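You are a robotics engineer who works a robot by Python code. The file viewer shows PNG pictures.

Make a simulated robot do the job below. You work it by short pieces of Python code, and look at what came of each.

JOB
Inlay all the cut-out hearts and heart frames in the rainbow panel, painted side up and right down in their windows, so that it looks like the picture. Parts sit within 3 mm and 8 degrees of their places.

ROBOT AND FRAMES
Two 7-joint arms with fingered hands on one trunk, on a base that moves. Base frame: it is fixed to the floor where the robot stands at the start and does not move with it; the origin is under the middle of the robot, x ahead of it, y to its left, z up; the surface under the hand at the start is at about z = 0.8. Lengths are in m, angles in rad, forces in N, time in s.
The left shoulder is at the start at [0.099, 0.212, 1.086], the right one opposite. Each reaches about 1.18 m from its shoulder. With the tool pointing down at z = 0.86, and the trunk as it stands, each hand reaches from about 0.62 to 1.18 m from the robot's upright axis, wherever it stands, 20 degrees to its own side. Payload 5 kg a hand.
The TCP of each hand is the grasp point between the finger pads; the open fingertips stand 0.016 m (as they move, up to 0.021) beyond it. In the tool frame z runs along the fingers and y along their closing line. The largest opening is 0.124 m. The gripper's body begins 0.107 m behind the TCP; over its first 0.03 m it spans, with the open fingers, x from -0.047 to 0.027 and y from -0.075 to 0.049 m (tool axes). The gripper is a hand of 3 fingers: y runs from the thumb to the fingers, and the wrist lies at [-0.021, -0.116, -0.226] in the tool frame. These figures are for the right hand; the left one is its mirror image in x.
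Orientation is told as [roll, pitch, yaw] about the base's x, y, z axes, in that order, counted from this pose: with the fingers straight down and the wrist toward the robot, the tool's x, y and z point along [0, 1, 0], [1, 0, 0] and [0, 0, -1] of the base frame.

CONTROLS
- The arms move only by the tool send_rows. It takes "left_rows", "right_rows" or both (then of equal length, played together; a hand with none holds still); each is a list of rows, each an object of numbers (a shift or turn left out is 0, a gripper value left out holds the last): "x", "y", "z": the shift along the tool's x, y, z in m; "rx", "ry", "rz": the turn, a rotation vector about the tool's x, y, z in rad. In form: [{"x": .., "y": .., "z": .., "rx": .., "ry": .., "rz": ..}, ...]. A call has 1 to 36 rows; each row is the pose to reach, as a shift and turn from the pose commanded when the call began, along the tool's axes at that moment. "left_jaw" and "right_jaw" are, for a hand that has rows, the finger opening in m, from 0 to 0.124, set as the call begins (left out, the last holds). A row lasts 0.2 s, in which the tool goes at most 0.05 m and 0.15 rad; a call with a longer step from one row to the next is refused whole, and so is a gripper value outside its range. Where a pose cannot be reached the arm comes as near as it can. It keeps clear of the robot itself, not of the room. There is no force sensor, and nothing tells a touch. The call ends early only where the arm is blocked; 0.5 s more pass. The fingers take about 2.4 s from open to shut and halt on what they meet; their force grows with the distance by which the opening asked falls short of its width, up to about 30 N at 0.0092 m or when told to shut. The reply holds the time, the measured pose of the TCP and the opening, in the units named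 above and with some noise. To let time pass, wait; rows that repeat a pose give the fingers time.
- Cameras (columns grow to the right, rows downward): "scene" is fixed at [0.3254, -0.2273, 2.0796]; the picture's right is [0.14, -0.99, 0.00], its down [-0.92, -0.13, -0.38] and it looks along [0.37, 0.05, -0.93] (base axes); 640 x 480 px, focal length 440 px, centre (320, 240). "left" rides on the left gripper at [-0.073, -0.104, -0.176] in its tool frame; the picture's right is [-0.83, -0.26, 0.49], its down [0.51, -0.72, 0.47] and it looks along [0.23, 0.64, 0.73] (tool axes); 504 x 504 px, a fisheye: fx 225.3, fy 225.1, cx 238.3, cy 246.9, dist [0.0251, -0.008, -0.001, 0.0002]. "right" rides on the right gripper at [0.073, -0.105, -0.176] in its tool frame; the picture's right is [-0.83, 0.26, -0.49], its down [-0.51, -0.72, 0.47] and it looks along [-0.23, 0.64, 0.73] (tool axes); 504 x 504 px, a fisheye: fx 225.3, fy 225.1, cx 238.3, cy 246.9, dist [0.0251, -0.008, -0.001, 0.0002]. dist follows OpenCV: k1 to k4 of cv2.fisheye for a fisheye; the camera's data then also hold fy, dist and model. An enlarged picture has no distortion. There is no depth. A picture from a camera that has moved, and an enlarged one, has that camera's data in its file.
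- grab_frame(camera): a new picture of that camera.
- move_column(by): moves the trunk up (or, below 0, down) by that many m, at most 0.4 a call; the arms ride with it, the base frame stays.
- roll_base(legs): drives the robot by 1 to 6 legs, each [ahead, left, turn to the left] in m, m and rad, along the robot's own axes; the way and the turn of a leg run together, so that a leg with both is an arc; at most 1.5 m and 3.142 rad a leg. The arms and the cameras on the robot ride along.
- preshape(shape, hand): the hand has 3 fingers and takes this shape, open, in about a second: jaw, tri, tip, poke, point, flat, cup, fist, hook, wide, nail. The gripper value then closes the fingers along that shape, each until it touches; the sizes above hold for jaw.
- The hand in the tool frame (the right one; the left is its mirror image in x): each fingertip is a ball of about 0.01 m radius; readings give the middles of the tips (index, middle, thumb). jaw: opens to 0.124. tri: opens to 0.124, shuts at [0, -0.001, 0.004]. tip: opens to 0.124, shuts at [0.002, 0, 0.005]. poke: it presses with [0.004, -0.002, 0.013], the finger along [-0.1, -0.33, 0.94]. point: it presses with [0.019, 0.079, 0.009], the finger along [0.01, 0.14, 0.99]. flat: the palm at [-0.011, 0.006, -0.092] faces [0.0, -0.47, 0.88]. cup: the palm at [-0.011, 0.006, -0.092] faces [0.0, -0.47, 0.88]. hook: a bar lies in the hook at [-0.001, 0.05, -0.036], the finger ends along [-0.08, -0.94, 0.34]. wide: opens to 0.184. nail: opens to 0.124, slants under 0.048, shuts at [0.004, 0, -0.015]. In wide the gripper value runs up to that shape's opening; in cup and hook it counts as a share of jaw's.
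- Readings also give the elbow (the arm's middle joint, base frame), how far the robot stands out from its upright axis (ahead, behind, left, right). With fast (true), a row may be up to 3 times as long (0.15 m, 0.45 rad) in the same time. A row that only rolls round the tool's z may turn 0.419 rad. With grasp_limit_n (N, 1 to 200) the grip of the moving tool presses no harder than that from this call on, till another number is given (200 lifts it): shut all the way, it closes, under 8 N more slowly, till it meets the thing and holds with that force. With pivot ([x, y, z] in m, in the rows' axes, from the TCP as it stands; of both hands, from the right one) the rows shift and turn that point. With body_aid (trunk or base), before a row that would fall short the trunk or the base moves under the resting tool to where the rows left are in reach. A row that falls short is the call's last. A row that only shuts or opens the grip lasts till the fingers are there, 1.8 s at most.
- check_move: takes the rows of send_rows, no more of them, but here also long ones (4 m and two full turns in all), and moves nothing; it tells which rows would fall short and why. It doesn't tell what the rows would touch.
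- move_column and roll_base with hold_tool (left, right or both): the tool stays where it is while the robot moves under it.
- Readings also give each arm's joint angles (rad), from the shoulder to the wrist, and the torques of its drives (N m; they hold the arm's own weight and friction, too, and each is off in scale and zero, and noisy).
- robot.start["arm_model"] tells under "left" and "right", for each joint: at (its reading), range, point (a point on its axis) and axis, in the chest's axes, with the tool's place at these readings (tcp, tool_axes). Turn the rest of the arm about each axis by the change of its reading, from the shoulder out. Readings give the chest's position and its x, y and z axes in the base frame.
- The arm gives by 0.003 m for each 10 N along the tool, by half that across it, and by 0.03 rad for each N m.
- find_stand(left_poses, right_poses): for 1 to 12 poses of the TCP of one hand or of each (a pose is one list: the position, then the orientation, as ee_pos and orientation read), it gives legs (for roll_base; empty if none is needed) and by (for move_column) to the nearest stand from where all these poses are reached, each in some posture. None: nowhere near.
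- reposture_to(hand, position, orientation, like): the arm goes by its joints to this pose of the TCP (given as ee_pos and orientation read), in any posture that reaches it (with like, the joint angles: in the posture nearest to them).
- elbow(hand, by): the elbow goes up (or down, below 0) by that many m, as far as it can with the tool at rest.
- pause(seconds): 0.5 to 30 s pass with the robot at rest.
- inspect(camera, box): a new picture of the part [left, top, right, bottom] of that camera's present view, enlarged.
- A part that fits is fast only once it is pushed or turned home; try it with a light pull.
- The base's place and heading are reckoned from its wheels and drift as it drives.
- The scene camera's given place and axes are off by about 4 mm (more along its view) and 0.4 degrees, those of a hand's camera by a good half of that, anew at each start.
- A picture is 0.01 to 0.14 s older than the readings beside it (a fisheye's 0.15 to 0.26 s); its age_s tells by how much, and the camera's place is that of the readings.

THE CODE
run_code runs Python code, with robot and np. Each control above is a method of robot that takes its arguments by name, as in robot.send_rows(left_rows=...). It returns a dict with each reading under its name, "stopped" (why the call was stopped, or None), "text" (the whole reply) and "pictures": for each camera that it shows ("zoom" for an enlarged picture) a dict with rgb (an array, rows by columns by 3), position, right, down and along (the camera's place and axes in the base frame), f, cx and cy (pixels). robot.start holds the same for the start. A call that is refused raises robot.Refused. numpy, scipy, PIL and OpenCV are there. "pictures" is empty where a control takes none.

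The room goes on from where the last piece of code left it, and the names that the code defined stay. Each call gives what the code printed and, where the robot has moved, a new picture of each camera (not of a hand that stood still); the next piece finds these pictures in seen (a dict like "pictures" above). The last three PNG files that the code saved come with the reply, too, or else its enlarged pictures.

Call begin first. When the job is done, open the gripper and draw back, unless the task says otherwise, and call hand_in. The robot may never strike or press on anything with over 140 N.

Request:
begin()

```text
The code runs in /workdir/runs/start0.
time_s: 0.0
left_ee_pos: [0.661, 0.3359, 1.0806]
left_orientation: [0.001, -0.001, 0.002]
left_grip_width: 0.1235
left_shape: jaw
left_fingertips: [[-0.0087, 0.0715, 0.0041], [0.0158, 0.0707, 0.0052], [0.0003, -0.0725, 0.0023]]
left_joint angles: [1.674, 0.909, -0.297, 2.108, 1.105, -2.009, 0.665]
left_joint torques: [32.27, 10.8, 10.33, 0.65, -0.53, 1.04, 0.19]
left_elbow: [0.3783, 0.5805, 0.9652]
right_ee_pos: [0.7119, -0.2326, 1.108]
right_orientation: [0.0, 0.001, 0.0]
right_grip_width: 0.1236
right_shape: jaw
right_fingertips: [[0.0096, 0.0715, 0.0032], [-0.0158, 0.0719, 0.005], [-0.0004, -0.0722, 0.0018]]
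right_joint angles: [2.046, 0.864, -0.777, 2.004, -1.977, 1.873, -2.267]
right_joint torques: [30.31, 4.19, 22.91, -1.53, -0.93, -1.39, 0.1]
right_elbow: [0.4279, -0.5617, 1.0557]
trunk travel left (down, up): [-0.275, 0.288]
robot x, y, heading: [0.0026, -0.0008, 0.005]
stands out: [0.808, 0.297, 0.68, 0.655]
chest position: [0.0831, -0.0001, 1.0977]
chest axes: [[0.8074, 0.0, -0.59], [0.0, 1.0, 0.0], [0.59, 0.0, 0.8074]]
at 0 s; pictures: scene, right, left
```

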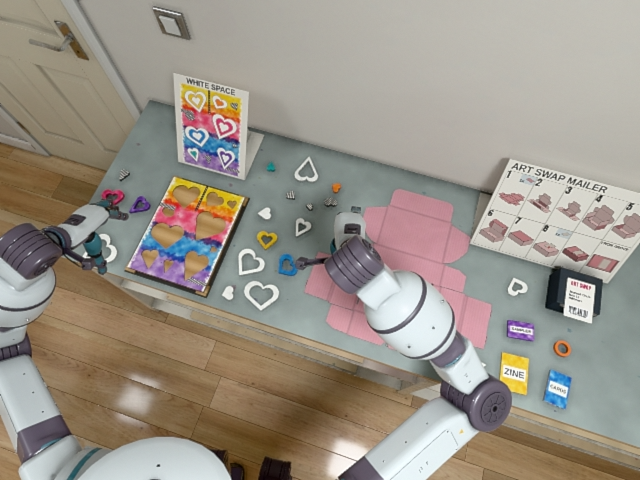

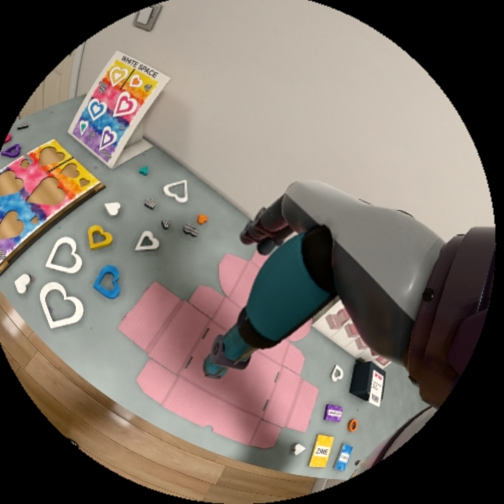

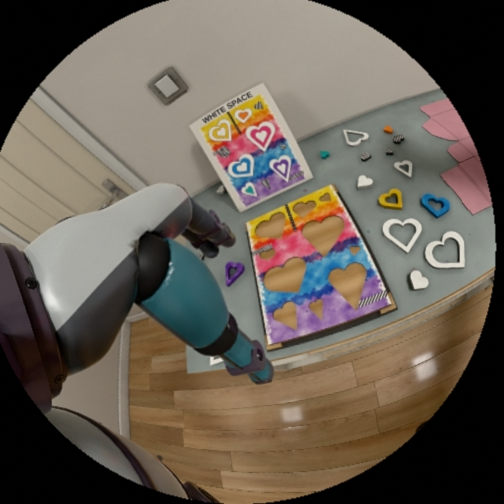

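```python
import time
print(robot.start.keys())
for k,v in robot.start['pictures'].items():
    print(k, {kk:(vv if kk!='rgb' else vv.shape) for kk,vv in v.items()})
r1=robot.inspect(camera='scene', box=[160,70,270,185])
r2=robot.inspect(camera='scene', box=[110,165,260,305])
r3=robot.inspect(camera='scene', box=[210,150,370,315])
print(r1['text'])
print({kk:(vv if kk!='rgb' else vv.shape) for kk,vv in r1['pictures']['zoom'].items()})
```

```text
dict_keys(['stopped', 'text', 'time_s', 'left_ee_pos', 'left_orientation', 'left_grip_width', 'left_shape', 'left_fingertips', 'left_joint angles', 'left_joint torques', 'left_elbow', 'right_ee_pos', 'right_orientation', 'right_grip_width', 'right_shape', 'right_fingertips', 'right_joint angles', 'right_joint torques', 'right_elbow', 'trunk travel left (down, up)', 'robot x, y, heading', 'stands out', 'chest position', 'chest axes', 'pictures', 'arm_model'])
scene {'position': array([ 0.3254, -0.2273,  2.0796]), 'right': array([ 0.1446, -0.9895,  0.    ]), 'down': array([-0.9164, -0.1339, -0.3773]), 'along': array([ 0.3733,  0.0546, -0.9261]), 'f': 439.8, 'cx': 320.0, 'cy': 240.0, 'age_s': 0.086, 'rgb': (480, 640, 3)}
right {'position': array([ 0.6071, -0.161 ,  1.2828]), 'right': array([ 0.2617, -0.8303,  0.492 ]), 'down': array([-0.7218, -0.5068, -0.4713]), 'along': array([ 0.6407, -0.2318, -0.7319]), 'f': 225.3, 'cx': 238.3, 'cy': 246.9, 'fy': 225.1, 'dist': array([ 0.0251, -0.008 , -0.001 ,  0.0002]), 'model': 'fisheye', 'age_s': 0.205, 'rgb': (504, 504, 3)}
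left {'position': array([0.5567, 0.2622, 1.2559]), 'right': array([-0.2613, -0.8303, -0.4922]), 'down': array([-0.7221,  0.5065, -0.4712]), 'along': array([ 0.6405,  0.2323, -0.732 ]), 'f': 225.3, 'cx': 238.3, 'cy': 246.9, 'fy': 225.1, 'dist': array([ 0.0251, -0.008 , -0.001 ,  0.0002]), 'model': 'fisheye', 'age_s': 0.233, 'rgb': (504, 504, 3)}
4.17 times; it has an f, cx and cy of its own
{'position': array([ 0.3254, -0.2273,  2.0796]), 'right': array([ 0.1446, -0.9895,  0.    ]), 'down': array([-0.9164, -0.1339, -0.3773]), 'along': array([ 0.3733,  0.0546, -0.9261]), 'f': 1835.8, 'cx': 758.3, 'cy': 709.6, 'age_s': 0.086, 'rgb': (480, 640, 3)}
at 0 s; pictures: 002_zoom.png, 003_zoom.png, 004_zoom.png
```

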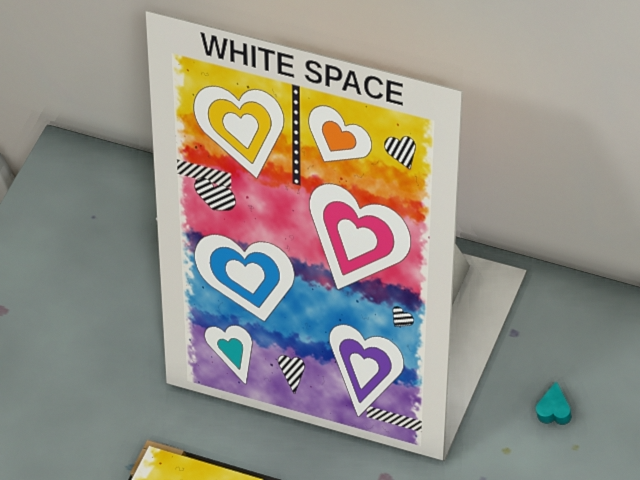

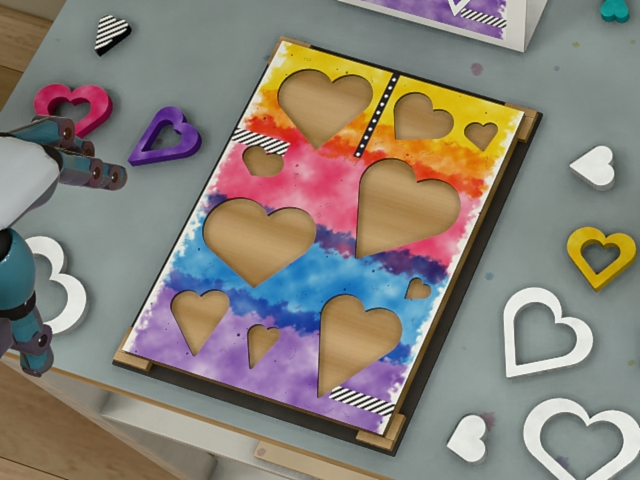

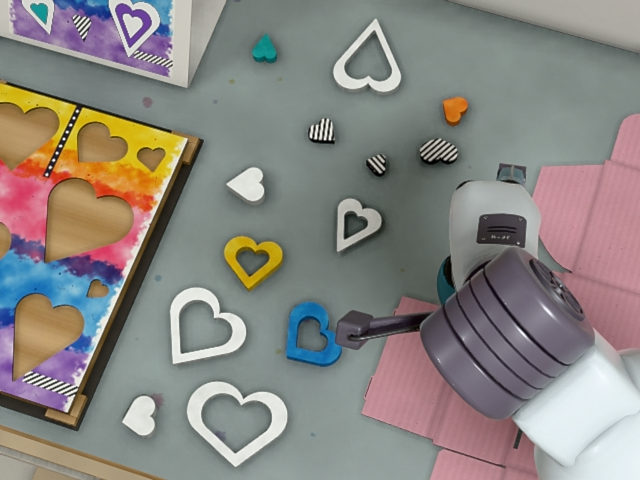

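```python
lib = r'''
import numpy as np, cv2, time, pickle, os
from scipy.spatial.transform import Rotation as Rot
from PIL import Image
np.set_printoptions(precision=4, suppress=True, linewidth=160)
R0=np.array([[0,1,0],[1,0,0],[0,0,-1.]])
def rpy2R(o): return Rot.from_euler('xyz',o).as_matrix()@R0
def R2rpy(R): return Rot.from_matrix(R@R0.T).as_euler('xyz')
def save(img,name): Image.fromarray(np.ascontiguousarray(img).astype(np.uint8)).save(name)
def camR(p):
    R=np.stack([p['right'],p['down'],p['along']],1).astype(float)
    u,s,vt=np.linalg.svd(R); return u@vt
def project(p,P):
    P=np.asarray(P,float); sh=P.shape[:-1]
    Q=(P.reshape(-1,3)-p['position'])@camR(p)
    fy=p.get('fy',p['f'])
    if p.get('model')=='fisheye':
        r=np.hypot(Q[:,0],Q[:,1])+1e-12; th=np.arctan2(r,Q[:,2]); k=p['dist']
        td=th*(1+k[0]*th**2+k[1]*th**4+k[2]*th**6+k[3]*th**8)
        uv=np.stack([p['f']*td*Q[:,0]/r+p['cx'],fy*td*Q[:,1]/r+p['cy']],1)
    else:
        uv=np.stack([p['f']*Q[:,0]/Q[:,2]+p['cx'],fy*Q[:,1]/Q[:,2]+p['cy']],1)
    return uv.reshape(sh+(2,))
def rays(p,uv):
    uv=np.asarray(uv,float); sh=uv.shape[:-1]; uv=uv.reshape(-1,2)
    x=(uv[:,0]-p['cx'])/p['f']; y=(uv[:,1]-p['cy'])/p.get('fy',p['f'])
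    if p.get('model')=='fisheye':
        td=np.hypot(x,y)+1e-12; th=td.copy(); k=p['dist']
        for i in range(10): th=td/(1+k[0]*th**2+k[1]*th**4+k[2]*th**6+k[3]*th**8)
        d=np.stack([np.sin(th)*x/td,np.sin(th)*y/td,np.cos(th)],1)
    else:
        d=np.stack([x,y,np.ones_like(x)],1); d/=np.linalg.norm(d,axis=1,keepdims=True)
    return (d@camR(p).T).reshape(sh+(3,))
def onplane(p,uv,z):
    d=rays(p,uv); t=(z-p['position'][2])/d[...,2]
    return p['position']+d*t[...,None]
def triang(pairs):
    A=np.zeros((3,3)); b=np.zeros(3)
    for p,uv in pairs:
        d=rays(p,uv); M=np.eye(3)-np.outer(d,d); A+=M; b+=M@p['position']
    return np.linalg.solve(A,b)
'''
open('lib0.py','w').write(lib)
exec(lib)
S=robot.start
print(S['arm_model'])
z1=robot.inspect(camera='left', box=[240,170,410,350])
z2=robot.inspect(camera='left', box=[330,110,480,300])
z3=robot.inspect(camera='left', box=[190,80,320,220])
for z in (z1,z2,z3):
    print(z['text'])
    print({kk:(vv if kk!='rgb' else vv.shape) for kk,vv in z['pictures']['zoom'].items()})
```

```text
{'left': {'at': [1.67395, 0.90949, -0.29723, 2.10836, 1.10549, -2.00975, 0.66567], 'range': [[-1.15192, 2.96706], [-0.40143, 2.56563], [-2.56563, 2.56563], [0.03491, 2.51327], [-2.86234, 2.86234], [-2.00713, 2.00713], [-3.00197, 3.00197]], 'point': [[0.02, 0.1279, 0.0], [0.02, 0.2117, 0.0], [0.1077, 0.325, 0.0091], [0.3169, 0.5828, 0.0652], [0.31, 0.5249, 0.1989], [0.25, 0.3572, 0.4406], [0.3026, 0.3572, 0.4247]], 'axis': [[0.0, -1.0, 0.0], [-0.1029, 0.0, 0.9947], [-0.6108, -0.7892, -0.0632], [0.7808, -0.5872, -0.2137], [0.1997, 0.5586, -0.805], [-0.1788, -0.787, -0.5904], [-0.957, -0.0003, 0.2902]], 'slides': [False, False, False, False, False, False, False], 'tcp': [0.4765, 0.3359, 0.3268], 'tool_axes': [[-0.0005, 1.0, -0.0007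], [0.8077, 0.0009, 0.5896], [0.5896, -0.0003, -0.8077]]}, 'right': {'at': [2.04465, 0.86411, -0.77754, 2.00416, -1.97711, 1.87239, -2.26736], 'range': [[-1.15192, 2.96706], [-0.40143, 2.56563], [-2.56563, 2.56563], [0.03491, 2.51327], [-2.86234, 2.86234], [-2.00713, 2.00713], [-3.00197, 3.00197]], 'point': [[0.02, -0.128, 0.0], [0.02, -0.2117, 0.0], [0.1029, -0.3209, 0.0425], [0.3018, -0.5592, 0.1733], [0.3077, -0.4736, 0.2911], [0.2756, -0.2535, 0.493], [0.3282, -0.2535, 0.477]], 'axis': [[0.0, -1.0, 0.0], [0.4564, 0.0, -0.8898], [0.5778, -0.7605, 0.2964], [-0.8024, -0.4628, 0.3768], [-0.107, 0.7327, 0.6721], [-0.2222, 0.6412, -0.7345], [0.9571, 0.0, -0.2896]], 'slides': [False, False, False, False, False, False, False], 'tcp': [0.5022, -0.2322, 0.3792], 'tool_axes': [[-0.0002, 1.0, -0.0005], [0.8073, 0.0004, 0.5901], [0.5901, -0.0003, -0.8073]]}}
2.11 times; it has an f, cx and cy of its own
{'position': array([0.5567, 0.2622, 1.2559]), 'right': array([-0.2613, -0.8303, -0.4922]), 'down': array([-0.7221,  0.5065, -0.4712]), 'along': array([ 0.6405,  0.2323, -0.732 ]), 'f': 474.8, 'cx': 5.6, 'cy': 209.9, 'age_s': 0.233, 'rgb': (504, 504, 3)}
0.88 times; it has an f, cx and cy of its own
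{'position': array([0.5567, 0.2622, 1.2559]), 'right': array([-0.2613, -0.8303, -0.4922]), 'down': array([-0.7221,  0.5065, -0.4712]), 'along': array([ 0.6405,  0.2323, -0.732 ]), 'f': 198.0, 'cx': 79.3, 'cy': 424.3, 'age_s': 0.233, 'rgb': (504, 504, 3)}
2.69 times; it has an f, cx and cy of its own
{'position': array([0.5567, 0.2622, 1.2559]), 'right': array([-0.2613, -0.8303, -0.4922]), 'down': array([-0.7221,  0.5065, -0.4712]), 'along': array([ 0.6405,  0.2323, -0.732 ]), 'f': 605.1, 'cx': 191.2, 'cy': 576.6, 'age_s': 0.233, 'rgb': (504, 504, 3)}
at 0 s; pictures: 005_zoom.png, 006_zoom.png, 007_zoom.png
```

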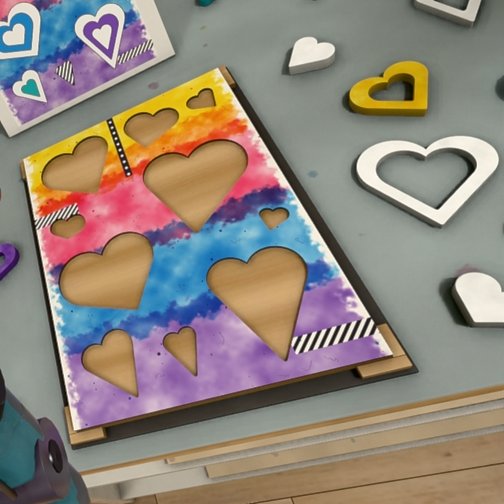

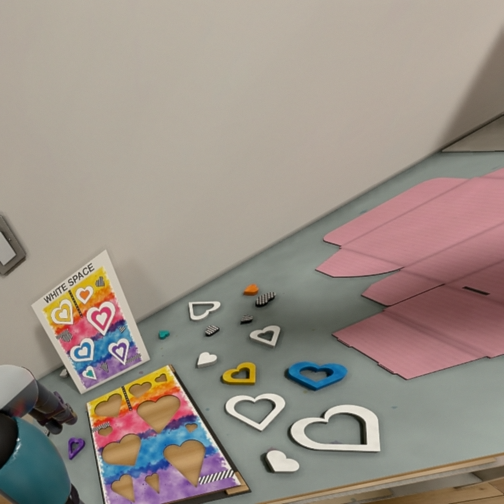

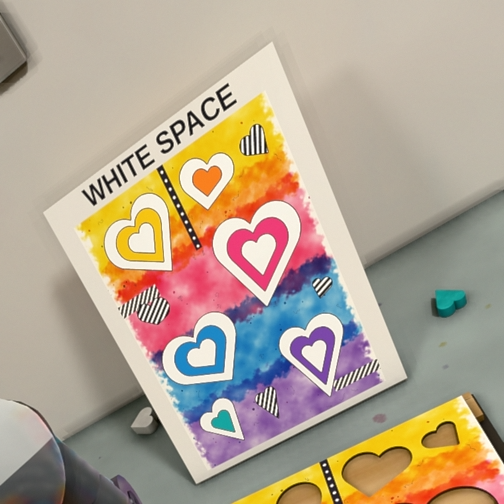

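```python
sc=S['pictures']['scene']
pts={'panelTL':(174,177),'panelTR':(245,198),'panelBR':(203,292),'panelBL':(129,266),'tableFL':(150,99),'tableNL':(75,255),'edge':(400,372),'wall':(480,190),
'farframe':(517,287),'cardBL':(178,162),'cardBR':(244,179),'pink':(113,196),'purple':(140,205),'stripeL':(124,175),'wframeL':(103,249),'teal':(271,166),'orange':(337,187),'big':(261,295),'wh':(228,293),'mailerL':(472,243),'mailerR':(608,280),'box':(573,290),'sampler':(520,330),'zine':(515,373)}
for k,v in pts.items(): print(k,onplane(sc,v,0.8))
print('wh far', onplane(S['pictures']['right'],(298,449),0.81))
print('wh card', onplane(z3['pictures']['zoom'],(145,418),0.81))
# triangulate some
print(triang([(r3['pictures']['zoom'],(236,465)),(z2['pictures']['zoom'],(380,450))]))
print(triang([(r3['pictures']['zoom'],(174,363)),(z1['pictures']['zoom'],(437,221))]))
print(triang([(r2['pictures']['zoom'],(281,41)),(z1['pictures']['zoom'],(24,161))]))
print(triang([(r2['pictures']['zoom'],(125,352)),(z1['pictures']['zoom'],(74,431))]))
print(triang([(r1['pictures']['zoom'],(147,12)),(z3['pictures']['zoom'],(43,210))]))
print(triang([(r1['pictures']['zoom'],(462,92)),(z3['pictures']['zoom'],(273,41))]))
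print(triang([(r1['pictures']['zoom'],(167,382)),(z3['pictures']['zoom'],(196,484))]))
print(triang([(r1['pictures']['zoom'],(443,459)),(z3['pictures']['zoom'],(406,378))]))
```

```text
panelTL [0.9954 0.3629 0.8   ]
panelTR [0.9524 0.1121 0.8   ]
panelBR [0.624  0.1708 0.8   ]
panelBL [0.6713 0.4155 0.8   ]
tableFL [1.2968 0.5355 0.8   ]
tableNL [0.6818 0.592  0.8   ]
edge [ 0.4788 -0.4312  0.8   ]
wall [ 1.0934 -0.6477  0.8   ]
farframe [ 0.7758 -0.7608  0.8   ]
cardBL [1.0539 0.3652 0.8   ]
cardBR [1.0216 0.1302 0.8   ]
pink [0.8972 0.5415 0.8   ]
purple [0.8781 0.4442 0.8   ]
stripeL [0.9786 0.5304 0.8   ]
wframeL [0.7135 0.5127 0.8   ]
teal [1.084  0.0506 0.8   ]
orange [ 1.0364 -0.1801  0.8   ]
big [ 0.64  -0.003  0.8  ]
wh [0.6318 0.0959 0.8   ]
mailerL [ 0.9    -0.6246  0.8   ]
mailerR [ 0.8379 -1.0341  0.8   ]
box [ 0.7906 -0.927   0.8   ]
sampler [ 0.6462 -0.7665  0.8   ]
zine [ 0.5226 -0.7497  0.8   ]
wh far [ 0.5348 -0.6497  0.81  ]
wh card [1.2204 0.3895 0.81  ]
[ 0.5967 -0.0145  0.8119]
[0.6956 0.0714 0.81  ]
[0.9783 0.3497 0.8344]
[0.6715 0.4185 0.7968]
[1.1909 0.3327 1.0742]
[1.1582 0.1019 1.0703]
[1.0456 0.3573 0.8207]
[1.0138 0.1264 0.814 ]
at 0 s; pictures: none, as the robot has not moved
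```

```python
lib1 = r'''
ST={'last':None}
def upd(r):
    if r is not None and 'left_ee_pos' in r: ST['last']=r
    return r
def pose(hand,r=None):
    r=r or ST['last']
    return np.array(r[hand+'_ee_pos'],float), rpy2R(r[hand+'_orientation'])
def mkrows(p0,R0_,way,step=0.04,rstep=0.12,hold=0):
    rows=[]; pa,Ra=p0,R0_
    for (pb,Rb) in way:
        pb=np.asarray(pb,float)
        dr=Rot.from_matrix(Ra.T@Rb).as_rotvec()
        n=max(1,int(np.ceil(np.linalg.norm(pb-pa)/step-1e-9)),int(np.ceil(np.linalg.norm(dr)/rstep-1e-9)))
        for i in range(1,n+1):
            p=pa+(pb-pa)*i/n; R=Ra@Rot.from_rotvec(dr*i/n).as_matrix()
            d=R0_.T@(p-p0); rv=Rot.from_matrix(R0_.T@R).as_rotvec()
            rows.append(dict(x=float(d[0]),y=float(d[1]),z=float(d[2]),rx=float(rv[0]),ry=float(rv[1]),rz=float(rv[2])))
        pa,Ra=pb,Rb
    rows+= [rows[-1]]*hold
    return rows
def check(hand,way,**kw):
    p0,Rc=pose(hand)
    rows=mkrows(p0,Rc,way,**kw)
    return robot.check_move(**{hand+'_rows':rows})
def brief(hand,r=None):
    r=r or ST['last']
    print(hand,'t',r.get('time_s'),'pos',r[hand+'_ee_pos'],'ori',r[hand+'_orientation'],'grip',r[hand+'_grip_width'],'q',r[hand+'_joint angles'],'stopped',r['stopped'])
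'''
open('lib1.py','w').write(lib1); exec(lib1)
upd(S)
g=robot.grab_frame(camera='scene'); print(g.keys(), g['text'])
print(check('left',[([0.62,0.62,1.10],rpy2R([0,0,0.3]))])['text'])
print(check('right',[([0.60,-0.55,1.15],rpy2R([0,0,-0.3]))])['text'])
```

```text
dict_keys(['stopped', 'text', 'taken', 'pictures']) taken
every row is in reach
left fingertips at the last pose, as now bent (base frame): [[0.69, 0.632, 1.096], [0.683, 0.656, 1.095], [0.551, 0.599, 1.098]]
every row is in reach
right fingertips at the last pose, as now bent (base frame): [[0.671, -0.562, 1.146], [0.664, -0.586, 1.145], [0.531, -0.528, 1.148]]
at 0 s; pictures: scene
```

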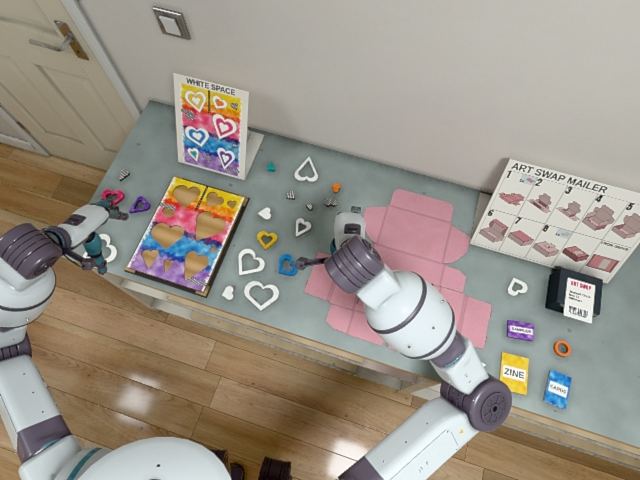

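```python
lib2 = r'''
CMD={}
def go(hand,way,jaw=None,step=0.04,rstep=0.12,hold=0,quiet=False,**kw):
    # way: list of (pos,R) in the base frame; commanded pose is tracked
    p0,Rc=CMD.get(hand) or pose(hand)
    rows=mkrows(p0,Rc,way,step,rstep,hold)
    assert len(rows)<=36,len(rows)
    a={hand+'_rows':rows}; a.update(kw)
    if jaw is not None: a[hand+'_jaw']=float(jaw)
    r=upd(robot.send_rows(**a))
    pm,Rm=pose(hand)
    pe=np.asarray(way[-1][0],float); Re=way[-1][1]
    e=pm-pe; er=Rot.from_matrix(Rm@Re.T).as_rotvec()
    if r['stopped'] or np.linalg.norm(e)>0.006:
        CMD.pop(hand,None); print('!!',r['stopped'],'err',e); print(r['text'][:1500])
    else: CMD[hand]=(pe,Re)
    if not quiet: brief(hand); print('   err mm',e*1000,'rad',er)
    return r
'''
open('lib2.py','w').write(lib2); exec(lib2)
r=go('left',[([0.62,0.62,1.10],rpy2R([0,0,0.3]))])
print(r['text'])
print(r['pictures'].keys())
```

```text
left t 2.1 pos [0.6186, 0.6225, 1.0994] ori [-0.005, -0.001, 0.298] grip 0.1237 q [1.47, 1.593, -0.326, 1.841, 1.393, -1.504, 0.524] stopped None
   err mm [-1.4  2.5 -0.6] rad [-0.0045 -0.0024 -0.002 ]
time_s: 2.1
left_ee_pos: [0.6186, 0.6225, 1.0994]
left_orientation: [-0.005, -0.001, 0.298]
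left_grip_width: 0.1237
left_shape: jaw
left_fingertips: [[-0.0087, 0.0715, 0.0041], [0.0158, 0.0707, 0.0052], [0.0003, -0.0725, 0.0023]]
left_joint angles: [1.47, 1.593, -0.326, 1.841, 1.393, -1.504, 0.524]
left_joint torques: [18.2, 23.88, 15.57, -1.9, -0.25, 1.08, 0.1]
left_elbow: [0.122, 0.6905, 1.1122]
right_ee_pos: [0.7116, -0.2326, 1.1082]
right_orientation: [0.0, 0.001, 0.0]
right_grip_width: 0.1234
right_shape: jaw
right_fingertips: [[0.0096, 0.0715, 0.0032], [-0.0158, 0.0719, 0.005], [-0.0004, -0.0722, 0.0018]]
right_joint angles: [2.04, 0.866, -0.778, 2.005, -1.979, 1.869, -2.267]
right_joint torques: [29.73, 4.49, 22.39, -2.94, -0.89, -1.15, 0.03]
right_elbow: [0.4311, -0.5605, 1.0605]
left joints allow a turn about the tool's z of: [1.745, -0.698]
trunk travel left (down, up): [-0.275, 0.288]
robot x, y, heading: [0.0026, -0.0008, 0.005]
stands out: [0.807, 0.297, 0.762, 0.655]
chest position: [0.081, 0.0004, 1.1003]
chest axes: [[0.8083, -0.0002, -0.5887], [0.0001, 1.0, -0.0001], [0.5887, 0.0, 0.8083]]
dict_keys([])
at 2 s; pictures: scene, left
```

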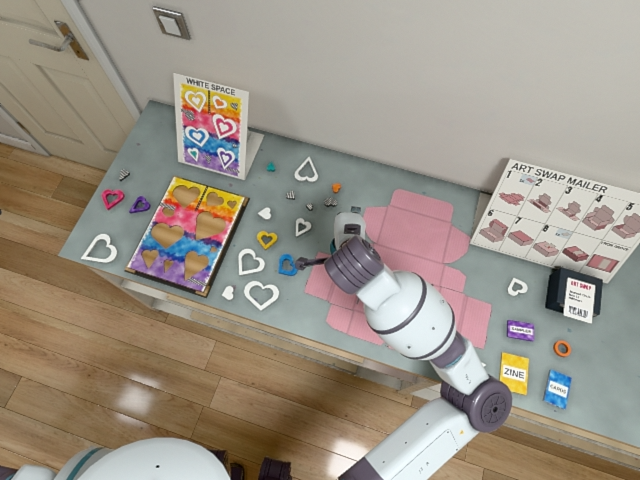

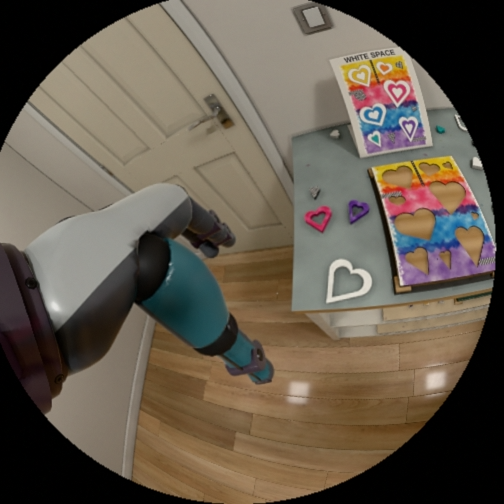

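```python
lib3 = r'''
def zoom(cam,box):
    box=[float(b) for b in box]
    return robot.inspect(camera=cam,box=[int(round(b)) for b in box])['pictures']['zoom']
def grab(cam): return robot.grab_frame(camera=cam)['pictures'][cam]
def grid(c,w,h,res,z,ang=0.):
    # picture: up = +x (turned by ang), right = -y
    nu,nv=int(round(w/res)),int(round(h/res))
    u,v=np.meshgrid((np.arange(nu)-(nu-1)/2)*res,(np.arange(nv)-(nv-1)/2)*res)
    ca,sa=np.cos(ang),np.sin(ang)
    X=c[0]+(-v)*ca-(-u)*sa; Y=c[1]+(-v)*sa+(-u)*ca
    return np.stack([X,Y,np.full_like(X,z)],-1)
PIX0=0.5
def sample(p,G):
    uv=(project(p,G)-PIX0).astype(np.float32)
    H,W=p['rgb'].shape[:2]
    ok=(uv[...,0]>=0)&(uv[...,0]<=W-1)&(uv[...,1]>=0)&(uv[...,1]<=H-1)&(((G-p['position'])@p['along'])>0)
    im=cv2.remap(p['rgb'],uv[...,0],uv[...,1],cv2.INTER_CUBIC)
    d=np.minimum(np.minimum(uv[...,0],W-1-uv[...,0]),np.minimum(uv[...,1],H-1-uv[...,1]))
    return im,ok,d
def ortho(ps,c,w,h,res,z,ang=0.):
    G=grid(c,w,h,res,z,ang); out=np.zeros(G.shape,np.uint8); best=np.full(G.shape[:2],-1.)
    for p in ps:
        im,ok,d=sample(p,G); m=ok&(d>best); out[m]=im[m]; best[m]=d[m]
    return out
'''
open('lib3.py','w').write(lib3); exec(lib3)
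t=time.time()
tiles=[]
for y in (145,205,250):
    for x in (70,160,250):
        tiles.append(zoom('scene',[x,y,x+106,y+80]))
print(time.time()-t, tiles[0]['f'])
tiles0=tiles
im=ortho(tiles,(0.85,0.2),0.85,0.6,0.0005,0.812,ang=-0.17)
save(im,'a.png')
```

```text
4.206175804138184 2638.9
at 2 s; pictures: a.png
```

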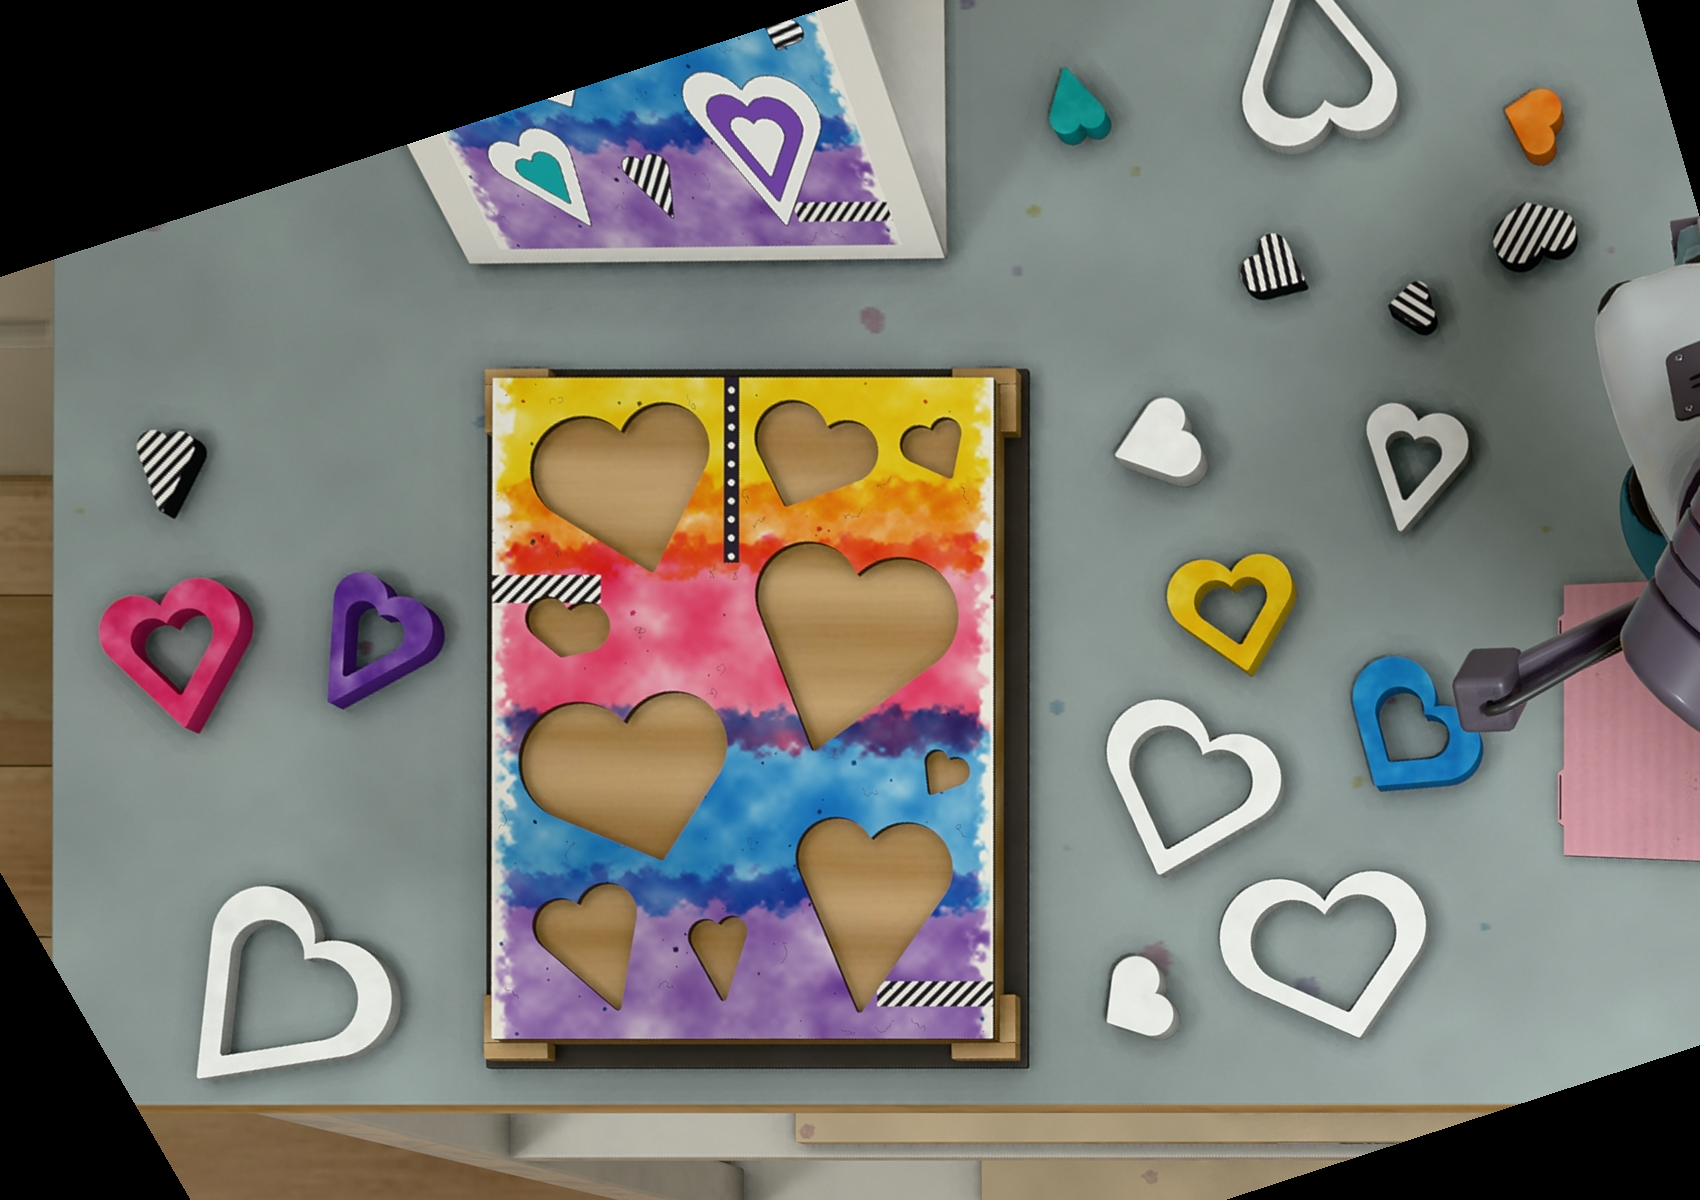

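```python
r=go('left',[([0.72,0.40,1.05],rpy2R([0,0,0.0])),([0.82,0.36,0.97],rpy2R([0,0,0.0]))])
for i in range(4):
    r=upd(robot.pause(seconds=0.5)); brief('left')
```

```text
left t 4.8 pos [0.8213, 0.3596, 0.9708] ori [-0.003, 0.006, -0.005] grip 0.1237 q [1.7, 0.909, -0.606, 1.766, 0.979, -1.611, 0.52] stopped None
   err mm [ 1.3 -0.4  0.8] rad [-0.003  0.006 -0.005]
left t 5.3 pos [0.8201, 0.3588, 0.9705] ori [-0.003, 0.003, -0.003] grip 0.1237 q [1.698, 0.909, -0.606, 1.768, 0.976, -1.607, 0.522] stopped None
left t 5.8 pos [0.8199, 0.3589, 0.9708] ori [-0.003, 0.001, -0.003] grip 0.1237 q [1.698, 0.909, -0.606, 1.768, 0.976, -1.607, 0.522] stopped None
left t 6.3 pos [0.8199, 0.359, 0.9708] ori [-0.005, 0.001, -0.003] grip 0.1237 q [1.698, 0.909, -0.606, 1.768, 0.976, -1.607, 0.522] stopped None
left t 6.8 pos [0.8199, 0.359, 0.9708] ori [-0.005, 0.001, -0.003] grip 0.1237 q [1.698, 0.909, -0.606, 1.768, 0.976, -1.607, 0.522] stopped None
at 7 s; pictures: scene, left
```

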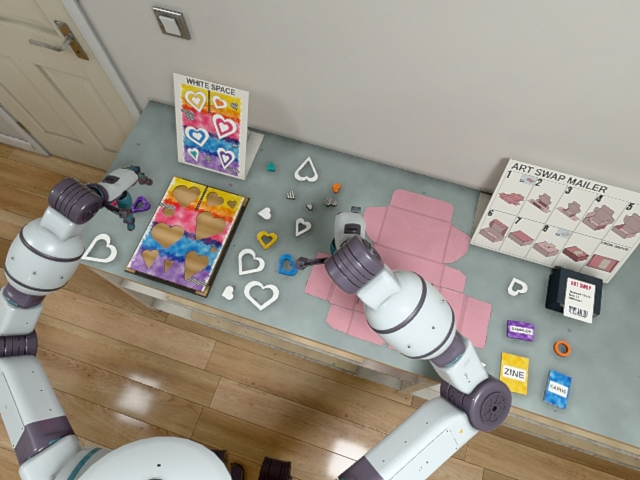

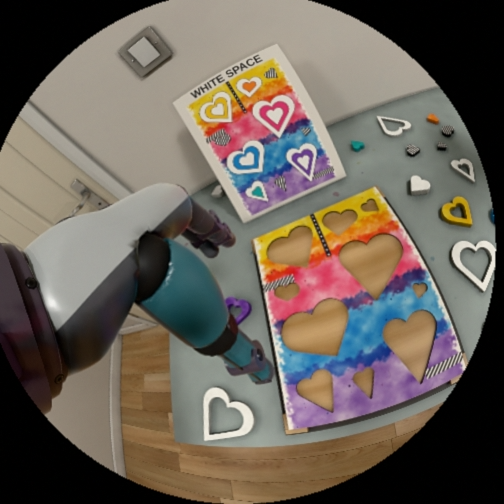

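```python
lib4 = r'''
NOM={'left':(np.array([-0.073,-0.104,-0.176]),None),'right':(np.array([0.073,-0.105,-0.176]),None)}
def boxfor(p,P,margin=2,square=True):
    uv=project(p,np.asarray(P).reshape(-1,3))
    lo=uv.min(0)-margin; hi=uv.max(0)+margin
    H,W=p['rgb'].shape[:2]
    lo=np.maximum(lo,0); hi=np.minimum(hi,[W,H])
    return [lo[0],lo[1],hi[0],hi[1]]
def look(cam,c,rad,base=None):
    p=base or grab(cam)
    a=np.linspace(0,2*np.pi,16,endpoint=False)
    P=np.asarray(c)+np.stack([rad*np.cos(a),rad*np.sin(a),0*a],1)
    return zoom(cam,boxfor(p,P))
'''
open('lib4.py','w').write(lib4); exec(lib4)
L=grab('left')
a=zoom('left',[270,350,360,440]); b=zoom('left',[330,225,420,315]); c=zoom('left',[185,370,275,450])
print(a['f'],b['f'],c['f'])
save(np.hstack([a['rgb'],b['rgb'],c['rgb']]),'a.png')
```

```text
616.7 793.9 760.0
at 7 s; pictures: a.png
```

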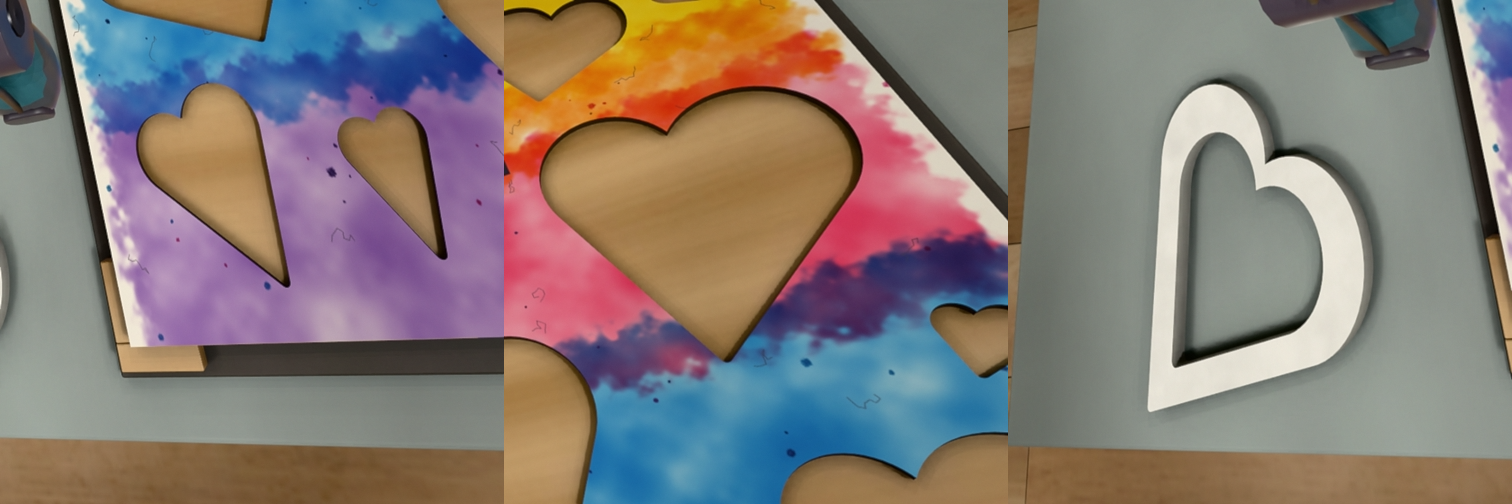

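```python
for o in ([0,0,-0.5],[0,0,-1.0],[0,0,-1.6],[0,0,0.6],[0,0,1.2],[0,0,1.8],[0,0,2.4],[0,0.35,0],[0,-0.35,0],[0.35,0,0],[-0.35,0,0]):
    t=check('left',[([0.82,0.30,0.97],rpy2R(o))],rstep=0.14)['text']
    print(o,t.split('left fingertips')[0][:400])
```

```text
[0, 0, -0.5] every row is in reach

[0, 0, -1.0] every row is in reach

[0, 0, -1.6] every row is in reach

[0, 0, 0.6] every row is in reach

[0, 0, 1.2] every row is in reach

[0, 0, 1.8] every row is in reach

[0, 0, 2.4] every row is in reach

[0, 0.35, 0] every row is in reach

[0, -0.35, 0] every row is in reach

[0.35, 0, 0] every row is in reach

[-0.35, 0, 0] every row is in reach
at 7 s; pictures: scene
```

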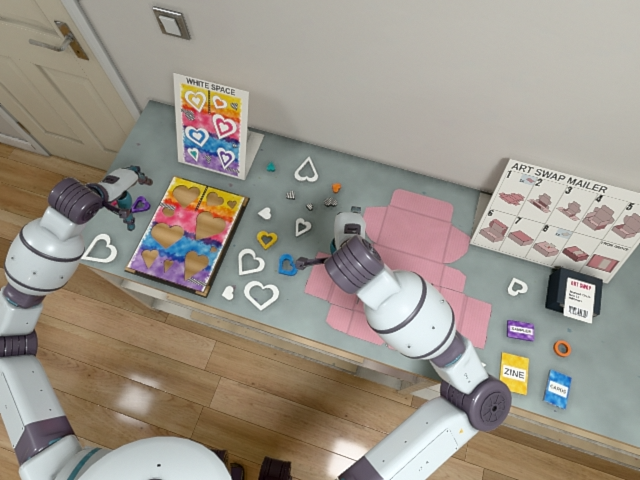

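```python
PANG=-0.17
def pan2w(u,v,z=0.82):
    # u to the right, v up, from the rough panel middle
    c=np.array([0.802,0.263]); ca,sa=np.cos(PANG),np.sin(PANG)
    return np.array([c[0]+v*ca+u*sa, c[1]+v*sa-u*ca, z])
def capture_panel(hand):
    upd(robot.pause(seconds=1.5))
    b=grab(hand); out=[]
    for u in (-0.06,0.06):
        for v in (-0.11,0,0.11):
            c=pan2w(u,v); d=c-b['position']; d/=np.linalg.norm(d)
            if d@b['along']<0.55: continue
            try: out.append(look(hand,c,0.065,base=b))
            except Exception as e: print('skip',e)
    return dict(hand=hand,base=b,tiles=out,pose=pose(hand),q=ST['last'][hand+'_joint angles'])
CAL=[]
CAL.append(capture_panel('left'))
for p,o in (([0.76,0.34,0.94],[0,0,-0.6]),([0.78,0.26,0.95],[0,0,-1.2]),([0.74,0.33,0.97],[0,0.3,0.0]),([0.84,0.33,0.96],[-0.3,0,0.5]),([0.76,0.30,0.94],[0,0,0.7]),([0.76,0.30,0.96],[0,0,1.3]),([0.74,0.38,1.0],[0,-0.25,0.2])):
    r=go('left',[(p,rpy2R(o))],quiet=True)
    CAL.append(capture_panel('left')); brief('left'); print(len(CAL[-1]['tiles']), ST['last']['robot x, y, heading'])
ims=[ortho(c['tiles'],pan2w(0,0),0.28,0.36,0.0008,0.82,PANG) for c in CAL]
save(np.vstack([np.hstack(ims[:4]),np.hstack(ims[4:8])]),'a.png')
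```

```text
left t 11.2 pos [0.759, 0.3397, 0.9401] ori [-0.002, 0.002, -0.601] grip 0.1237 q [1.56, 1.004, -0.524, 1.829, 1.351, -1.461, -0.016] stopped None
6 [0.0026, -0.0008, 0.005]
left t 14.2 pos [0.7787, 0.2609, 0.9505] ori [-0.002, -0.001, -1.199] grip 0.1237 q [1.689, 0.796, -0.583, 1.63, 1.569, -1.618, -0.536] stopped None
6 [0.0026, -0.0008, 0.005]
left t 18.3 pos [0.7393, 0.3295, 0.9684] ori [0.002, 0.298, -0.001] grip 0.1237 q [1.824, 0.941, -0.757, 1.805, 1.211, -1.834, 0.646] stopped None
6 [0.0026, -0.0008, 0.005]
left t 21.4 pos [0.8402, 0.33, 0.961] ori [-0.303, 0.002, 0.493] grip 0.1237 q [1.688, 0.927, -0.691, 1.827, 0.871, -1.557, 1.182] stopped None
6 [0.0026, -0.0008, 0.005]
left t 24.1 pos [0.7586, 0.2985, 0.9411] ori [-0.003, 0.003, 0.699] grip 0.1237 q [1.824, 0.883, -0.909, 1.984, 0.784, -1.981, 1.408] stopped None
6 [0.0026, -0.0008, 0.005]
left t 27.0 pos [0.7594, 0.2995, 0.9609] ori [0.0, 0.004, 1.3] grip 0.1237 q [2.421, 0.84, -1.649, 1.834, 1.213, -2.018, 2.159] stopped None
6 [0.0026, -0.0008, 0.005]
left t 31.0 pos [0.7407, 0.3796, 0.9998] ori [-0.004, -0.248, 0.201] grip 0.1237 q [2.522, 1.314, -1.691, 2.135, 0.96, -1.232, 1.119] stopped None
6 [0.0026, -0.0008, 0.005]
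at 31 s; pictures: scene, left, a.png
```

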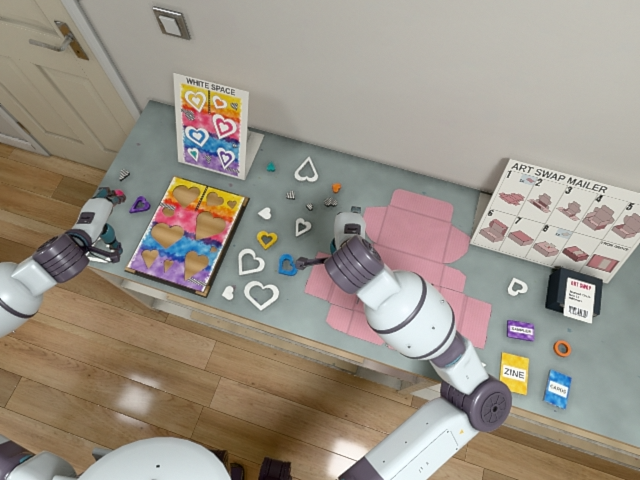

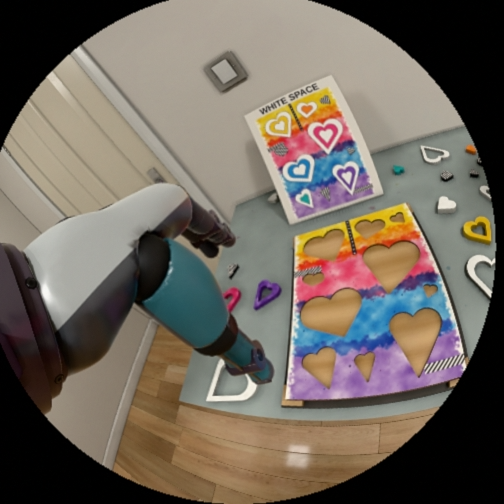

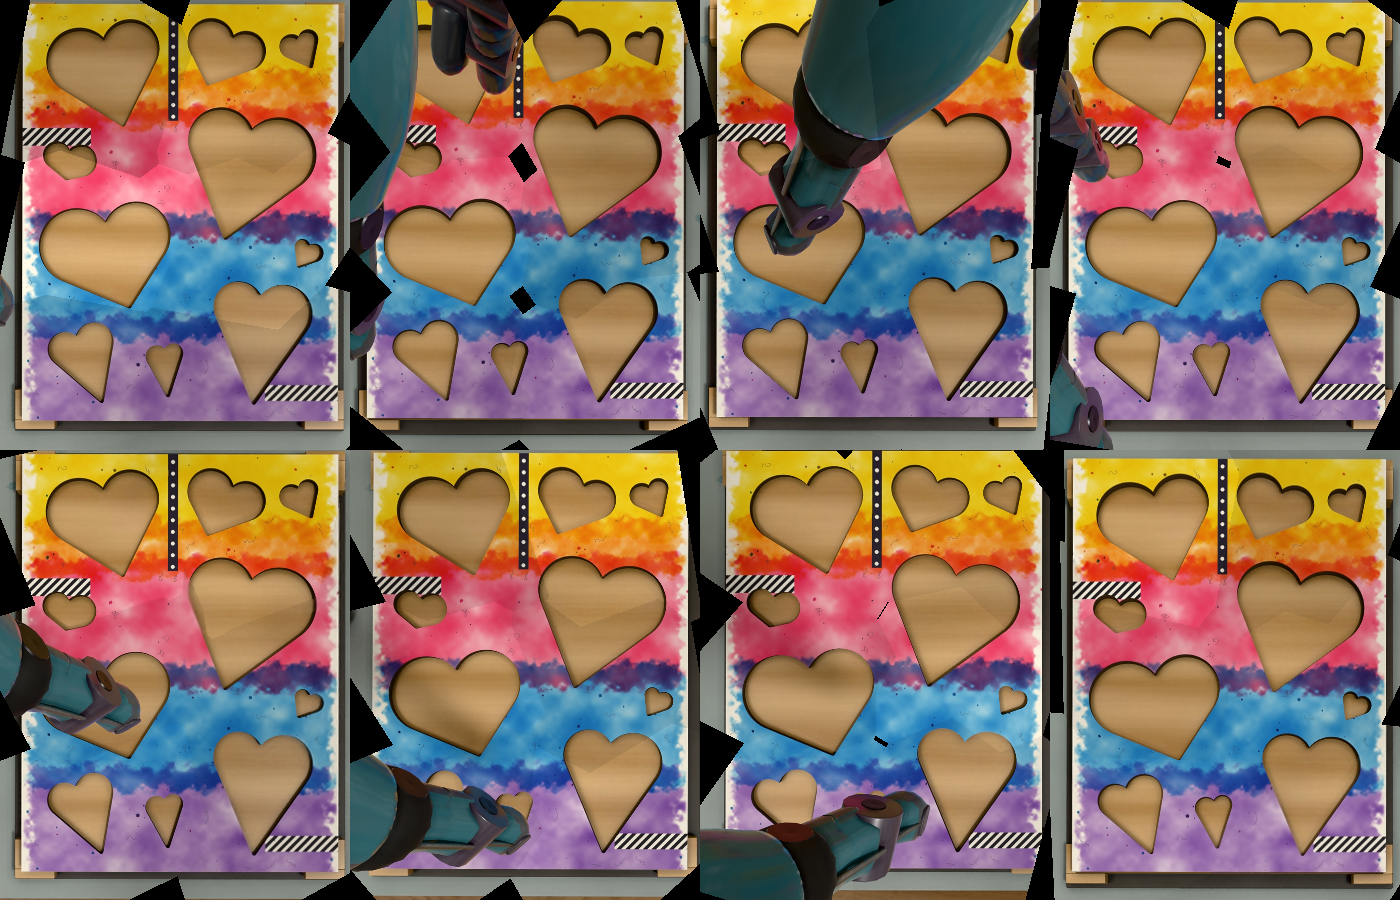

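```python
r=go('left',[([0.62,0.62,1.10],rpy2R([0,0,0.3]))],quiet=True); brief('left')
for p,o in (([0.80,0.12,0.98],[0,0,0]),([0.76,0.16,0.94],[0,0,0.5]),([0.78,0.24,0.95],[0,0,1.1]),([0.74,0.17,0.97],[0,0.3,0.0]),([0.84,0.18,0.96],[0.3,0,-0.5]),([0.76,0.21,0.94],[0,0,-0.7]),([0.76,0.21,0.96],[0,0,-1.3]),([0.74,0.12,1.0],[0,-0.25,-0.2])):
    t=check('right',[(p,rpy2R(o))])['text']
    if not t.startswith('every row'): print(p,o,t); continue
    r=go('right',[(p,rpy2R(o))],quiet=True)
    CAL.append(capture_panel('right')); brief('right'); print(len(CAL[-1]['tiles']), ST['last']['robot x, y, heading'])
ims=[ortho(c['tiles'],pan2w(0,0),0.28,0.36,0.0008,0.82,PANG) for c in CAL[8:]]
ims+=[ims[0]*0]*(8-len(ims))
save(np.vstack([np.hstack(ims[:4]),np.hstack(ims[4:8])]),'a.png')
```

```text
left t 33.2 pos [0.6196, 0.6194, 1.0996] ori [-0.001, 0.001, 0.301] grip 0.1237 q [2.59, 1.574, -1.429, 1.845, 1.375, -1.531, 0.527] stopped None
right t 37.3 pos [0.7997, 0.1207, 0.9805] ori [0.0, 0.001, 0.0] grip 0.1234 q [2.155, 0.276, -1.264, 1.667, -2.225, 1.698, -1.899] stopped None
6 [0.0026, -0.0008, 0.005]
right t 40.2 pos [0.7593, 0.1605, 0.9404] ori [0.002, 0.002, 0.499] grip 0.1234 q [2.079, 0.312, -1.255, 1.745, -2.138, 1.445, -2.278] stopped None
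6 [0.0026, -0.0008, 0.005]
right t 43.3 pos [0.7786, 0.2398, 0.9501] ori [0.001, 0.0, 1.1] grip 0.1234 q [2.08, 0.171, -1.211, 1.456, -1.822, 1.25, -3.004] stopped None
6 [0.0026, -0.0008, 0.005]
right t 47.2 pos [0.7388, 0.1711, 0.9707] ori [0.0, 0.297, 0.004] grip 0.1234 q [2.246, 0.185, -1.354, 1.546, -1.873, 1.712, -1.84] stopped None
6 [0.0026, -0.0008, 0.005]
right t 50.3 pos [0.84, 0.1807, 0.9611] ori [0.298, -0.003, -0.5] grip 0.1235 q [2.218, 0.18, -1.426, 1.552, -2.258, 1.641, -1.248] stopped None
6 [0.0026, -0.0008, 0.005]
right t 53.7 pos [0.7587, 0.2115, 0.9389] ori [-0.001, -0.001, -0.703] grip 0.1235 q [2.396, -0.026, -1.628, 1.431, -1.929, 1.878, -1.068] stopped None
6 [0.0026, -0.0008, 0.005]
right t 57.4 pos [0.7596, 0.2108, 0.9602] ori [0.008, 0.001, -1.301] grip 0.1235 q [2.505, -0.169, -1.766, 1.154, -1.569, 2.011, -0.63] stopped None
6 [0.0026, -0.0008, 0.005]
right t 61.3 pos [0.7392, 0.1213, 0.9986] ori [0.002, -0.253, -0.199] grip 0.1235 q [2.639, 0.257, -1.799, 1.904, -2.077, 1.566, -1.274] stopped None
6 [0.0026, -0.0008, 0.005]
at 61 s; pictures: scene, right, left, a.png
```

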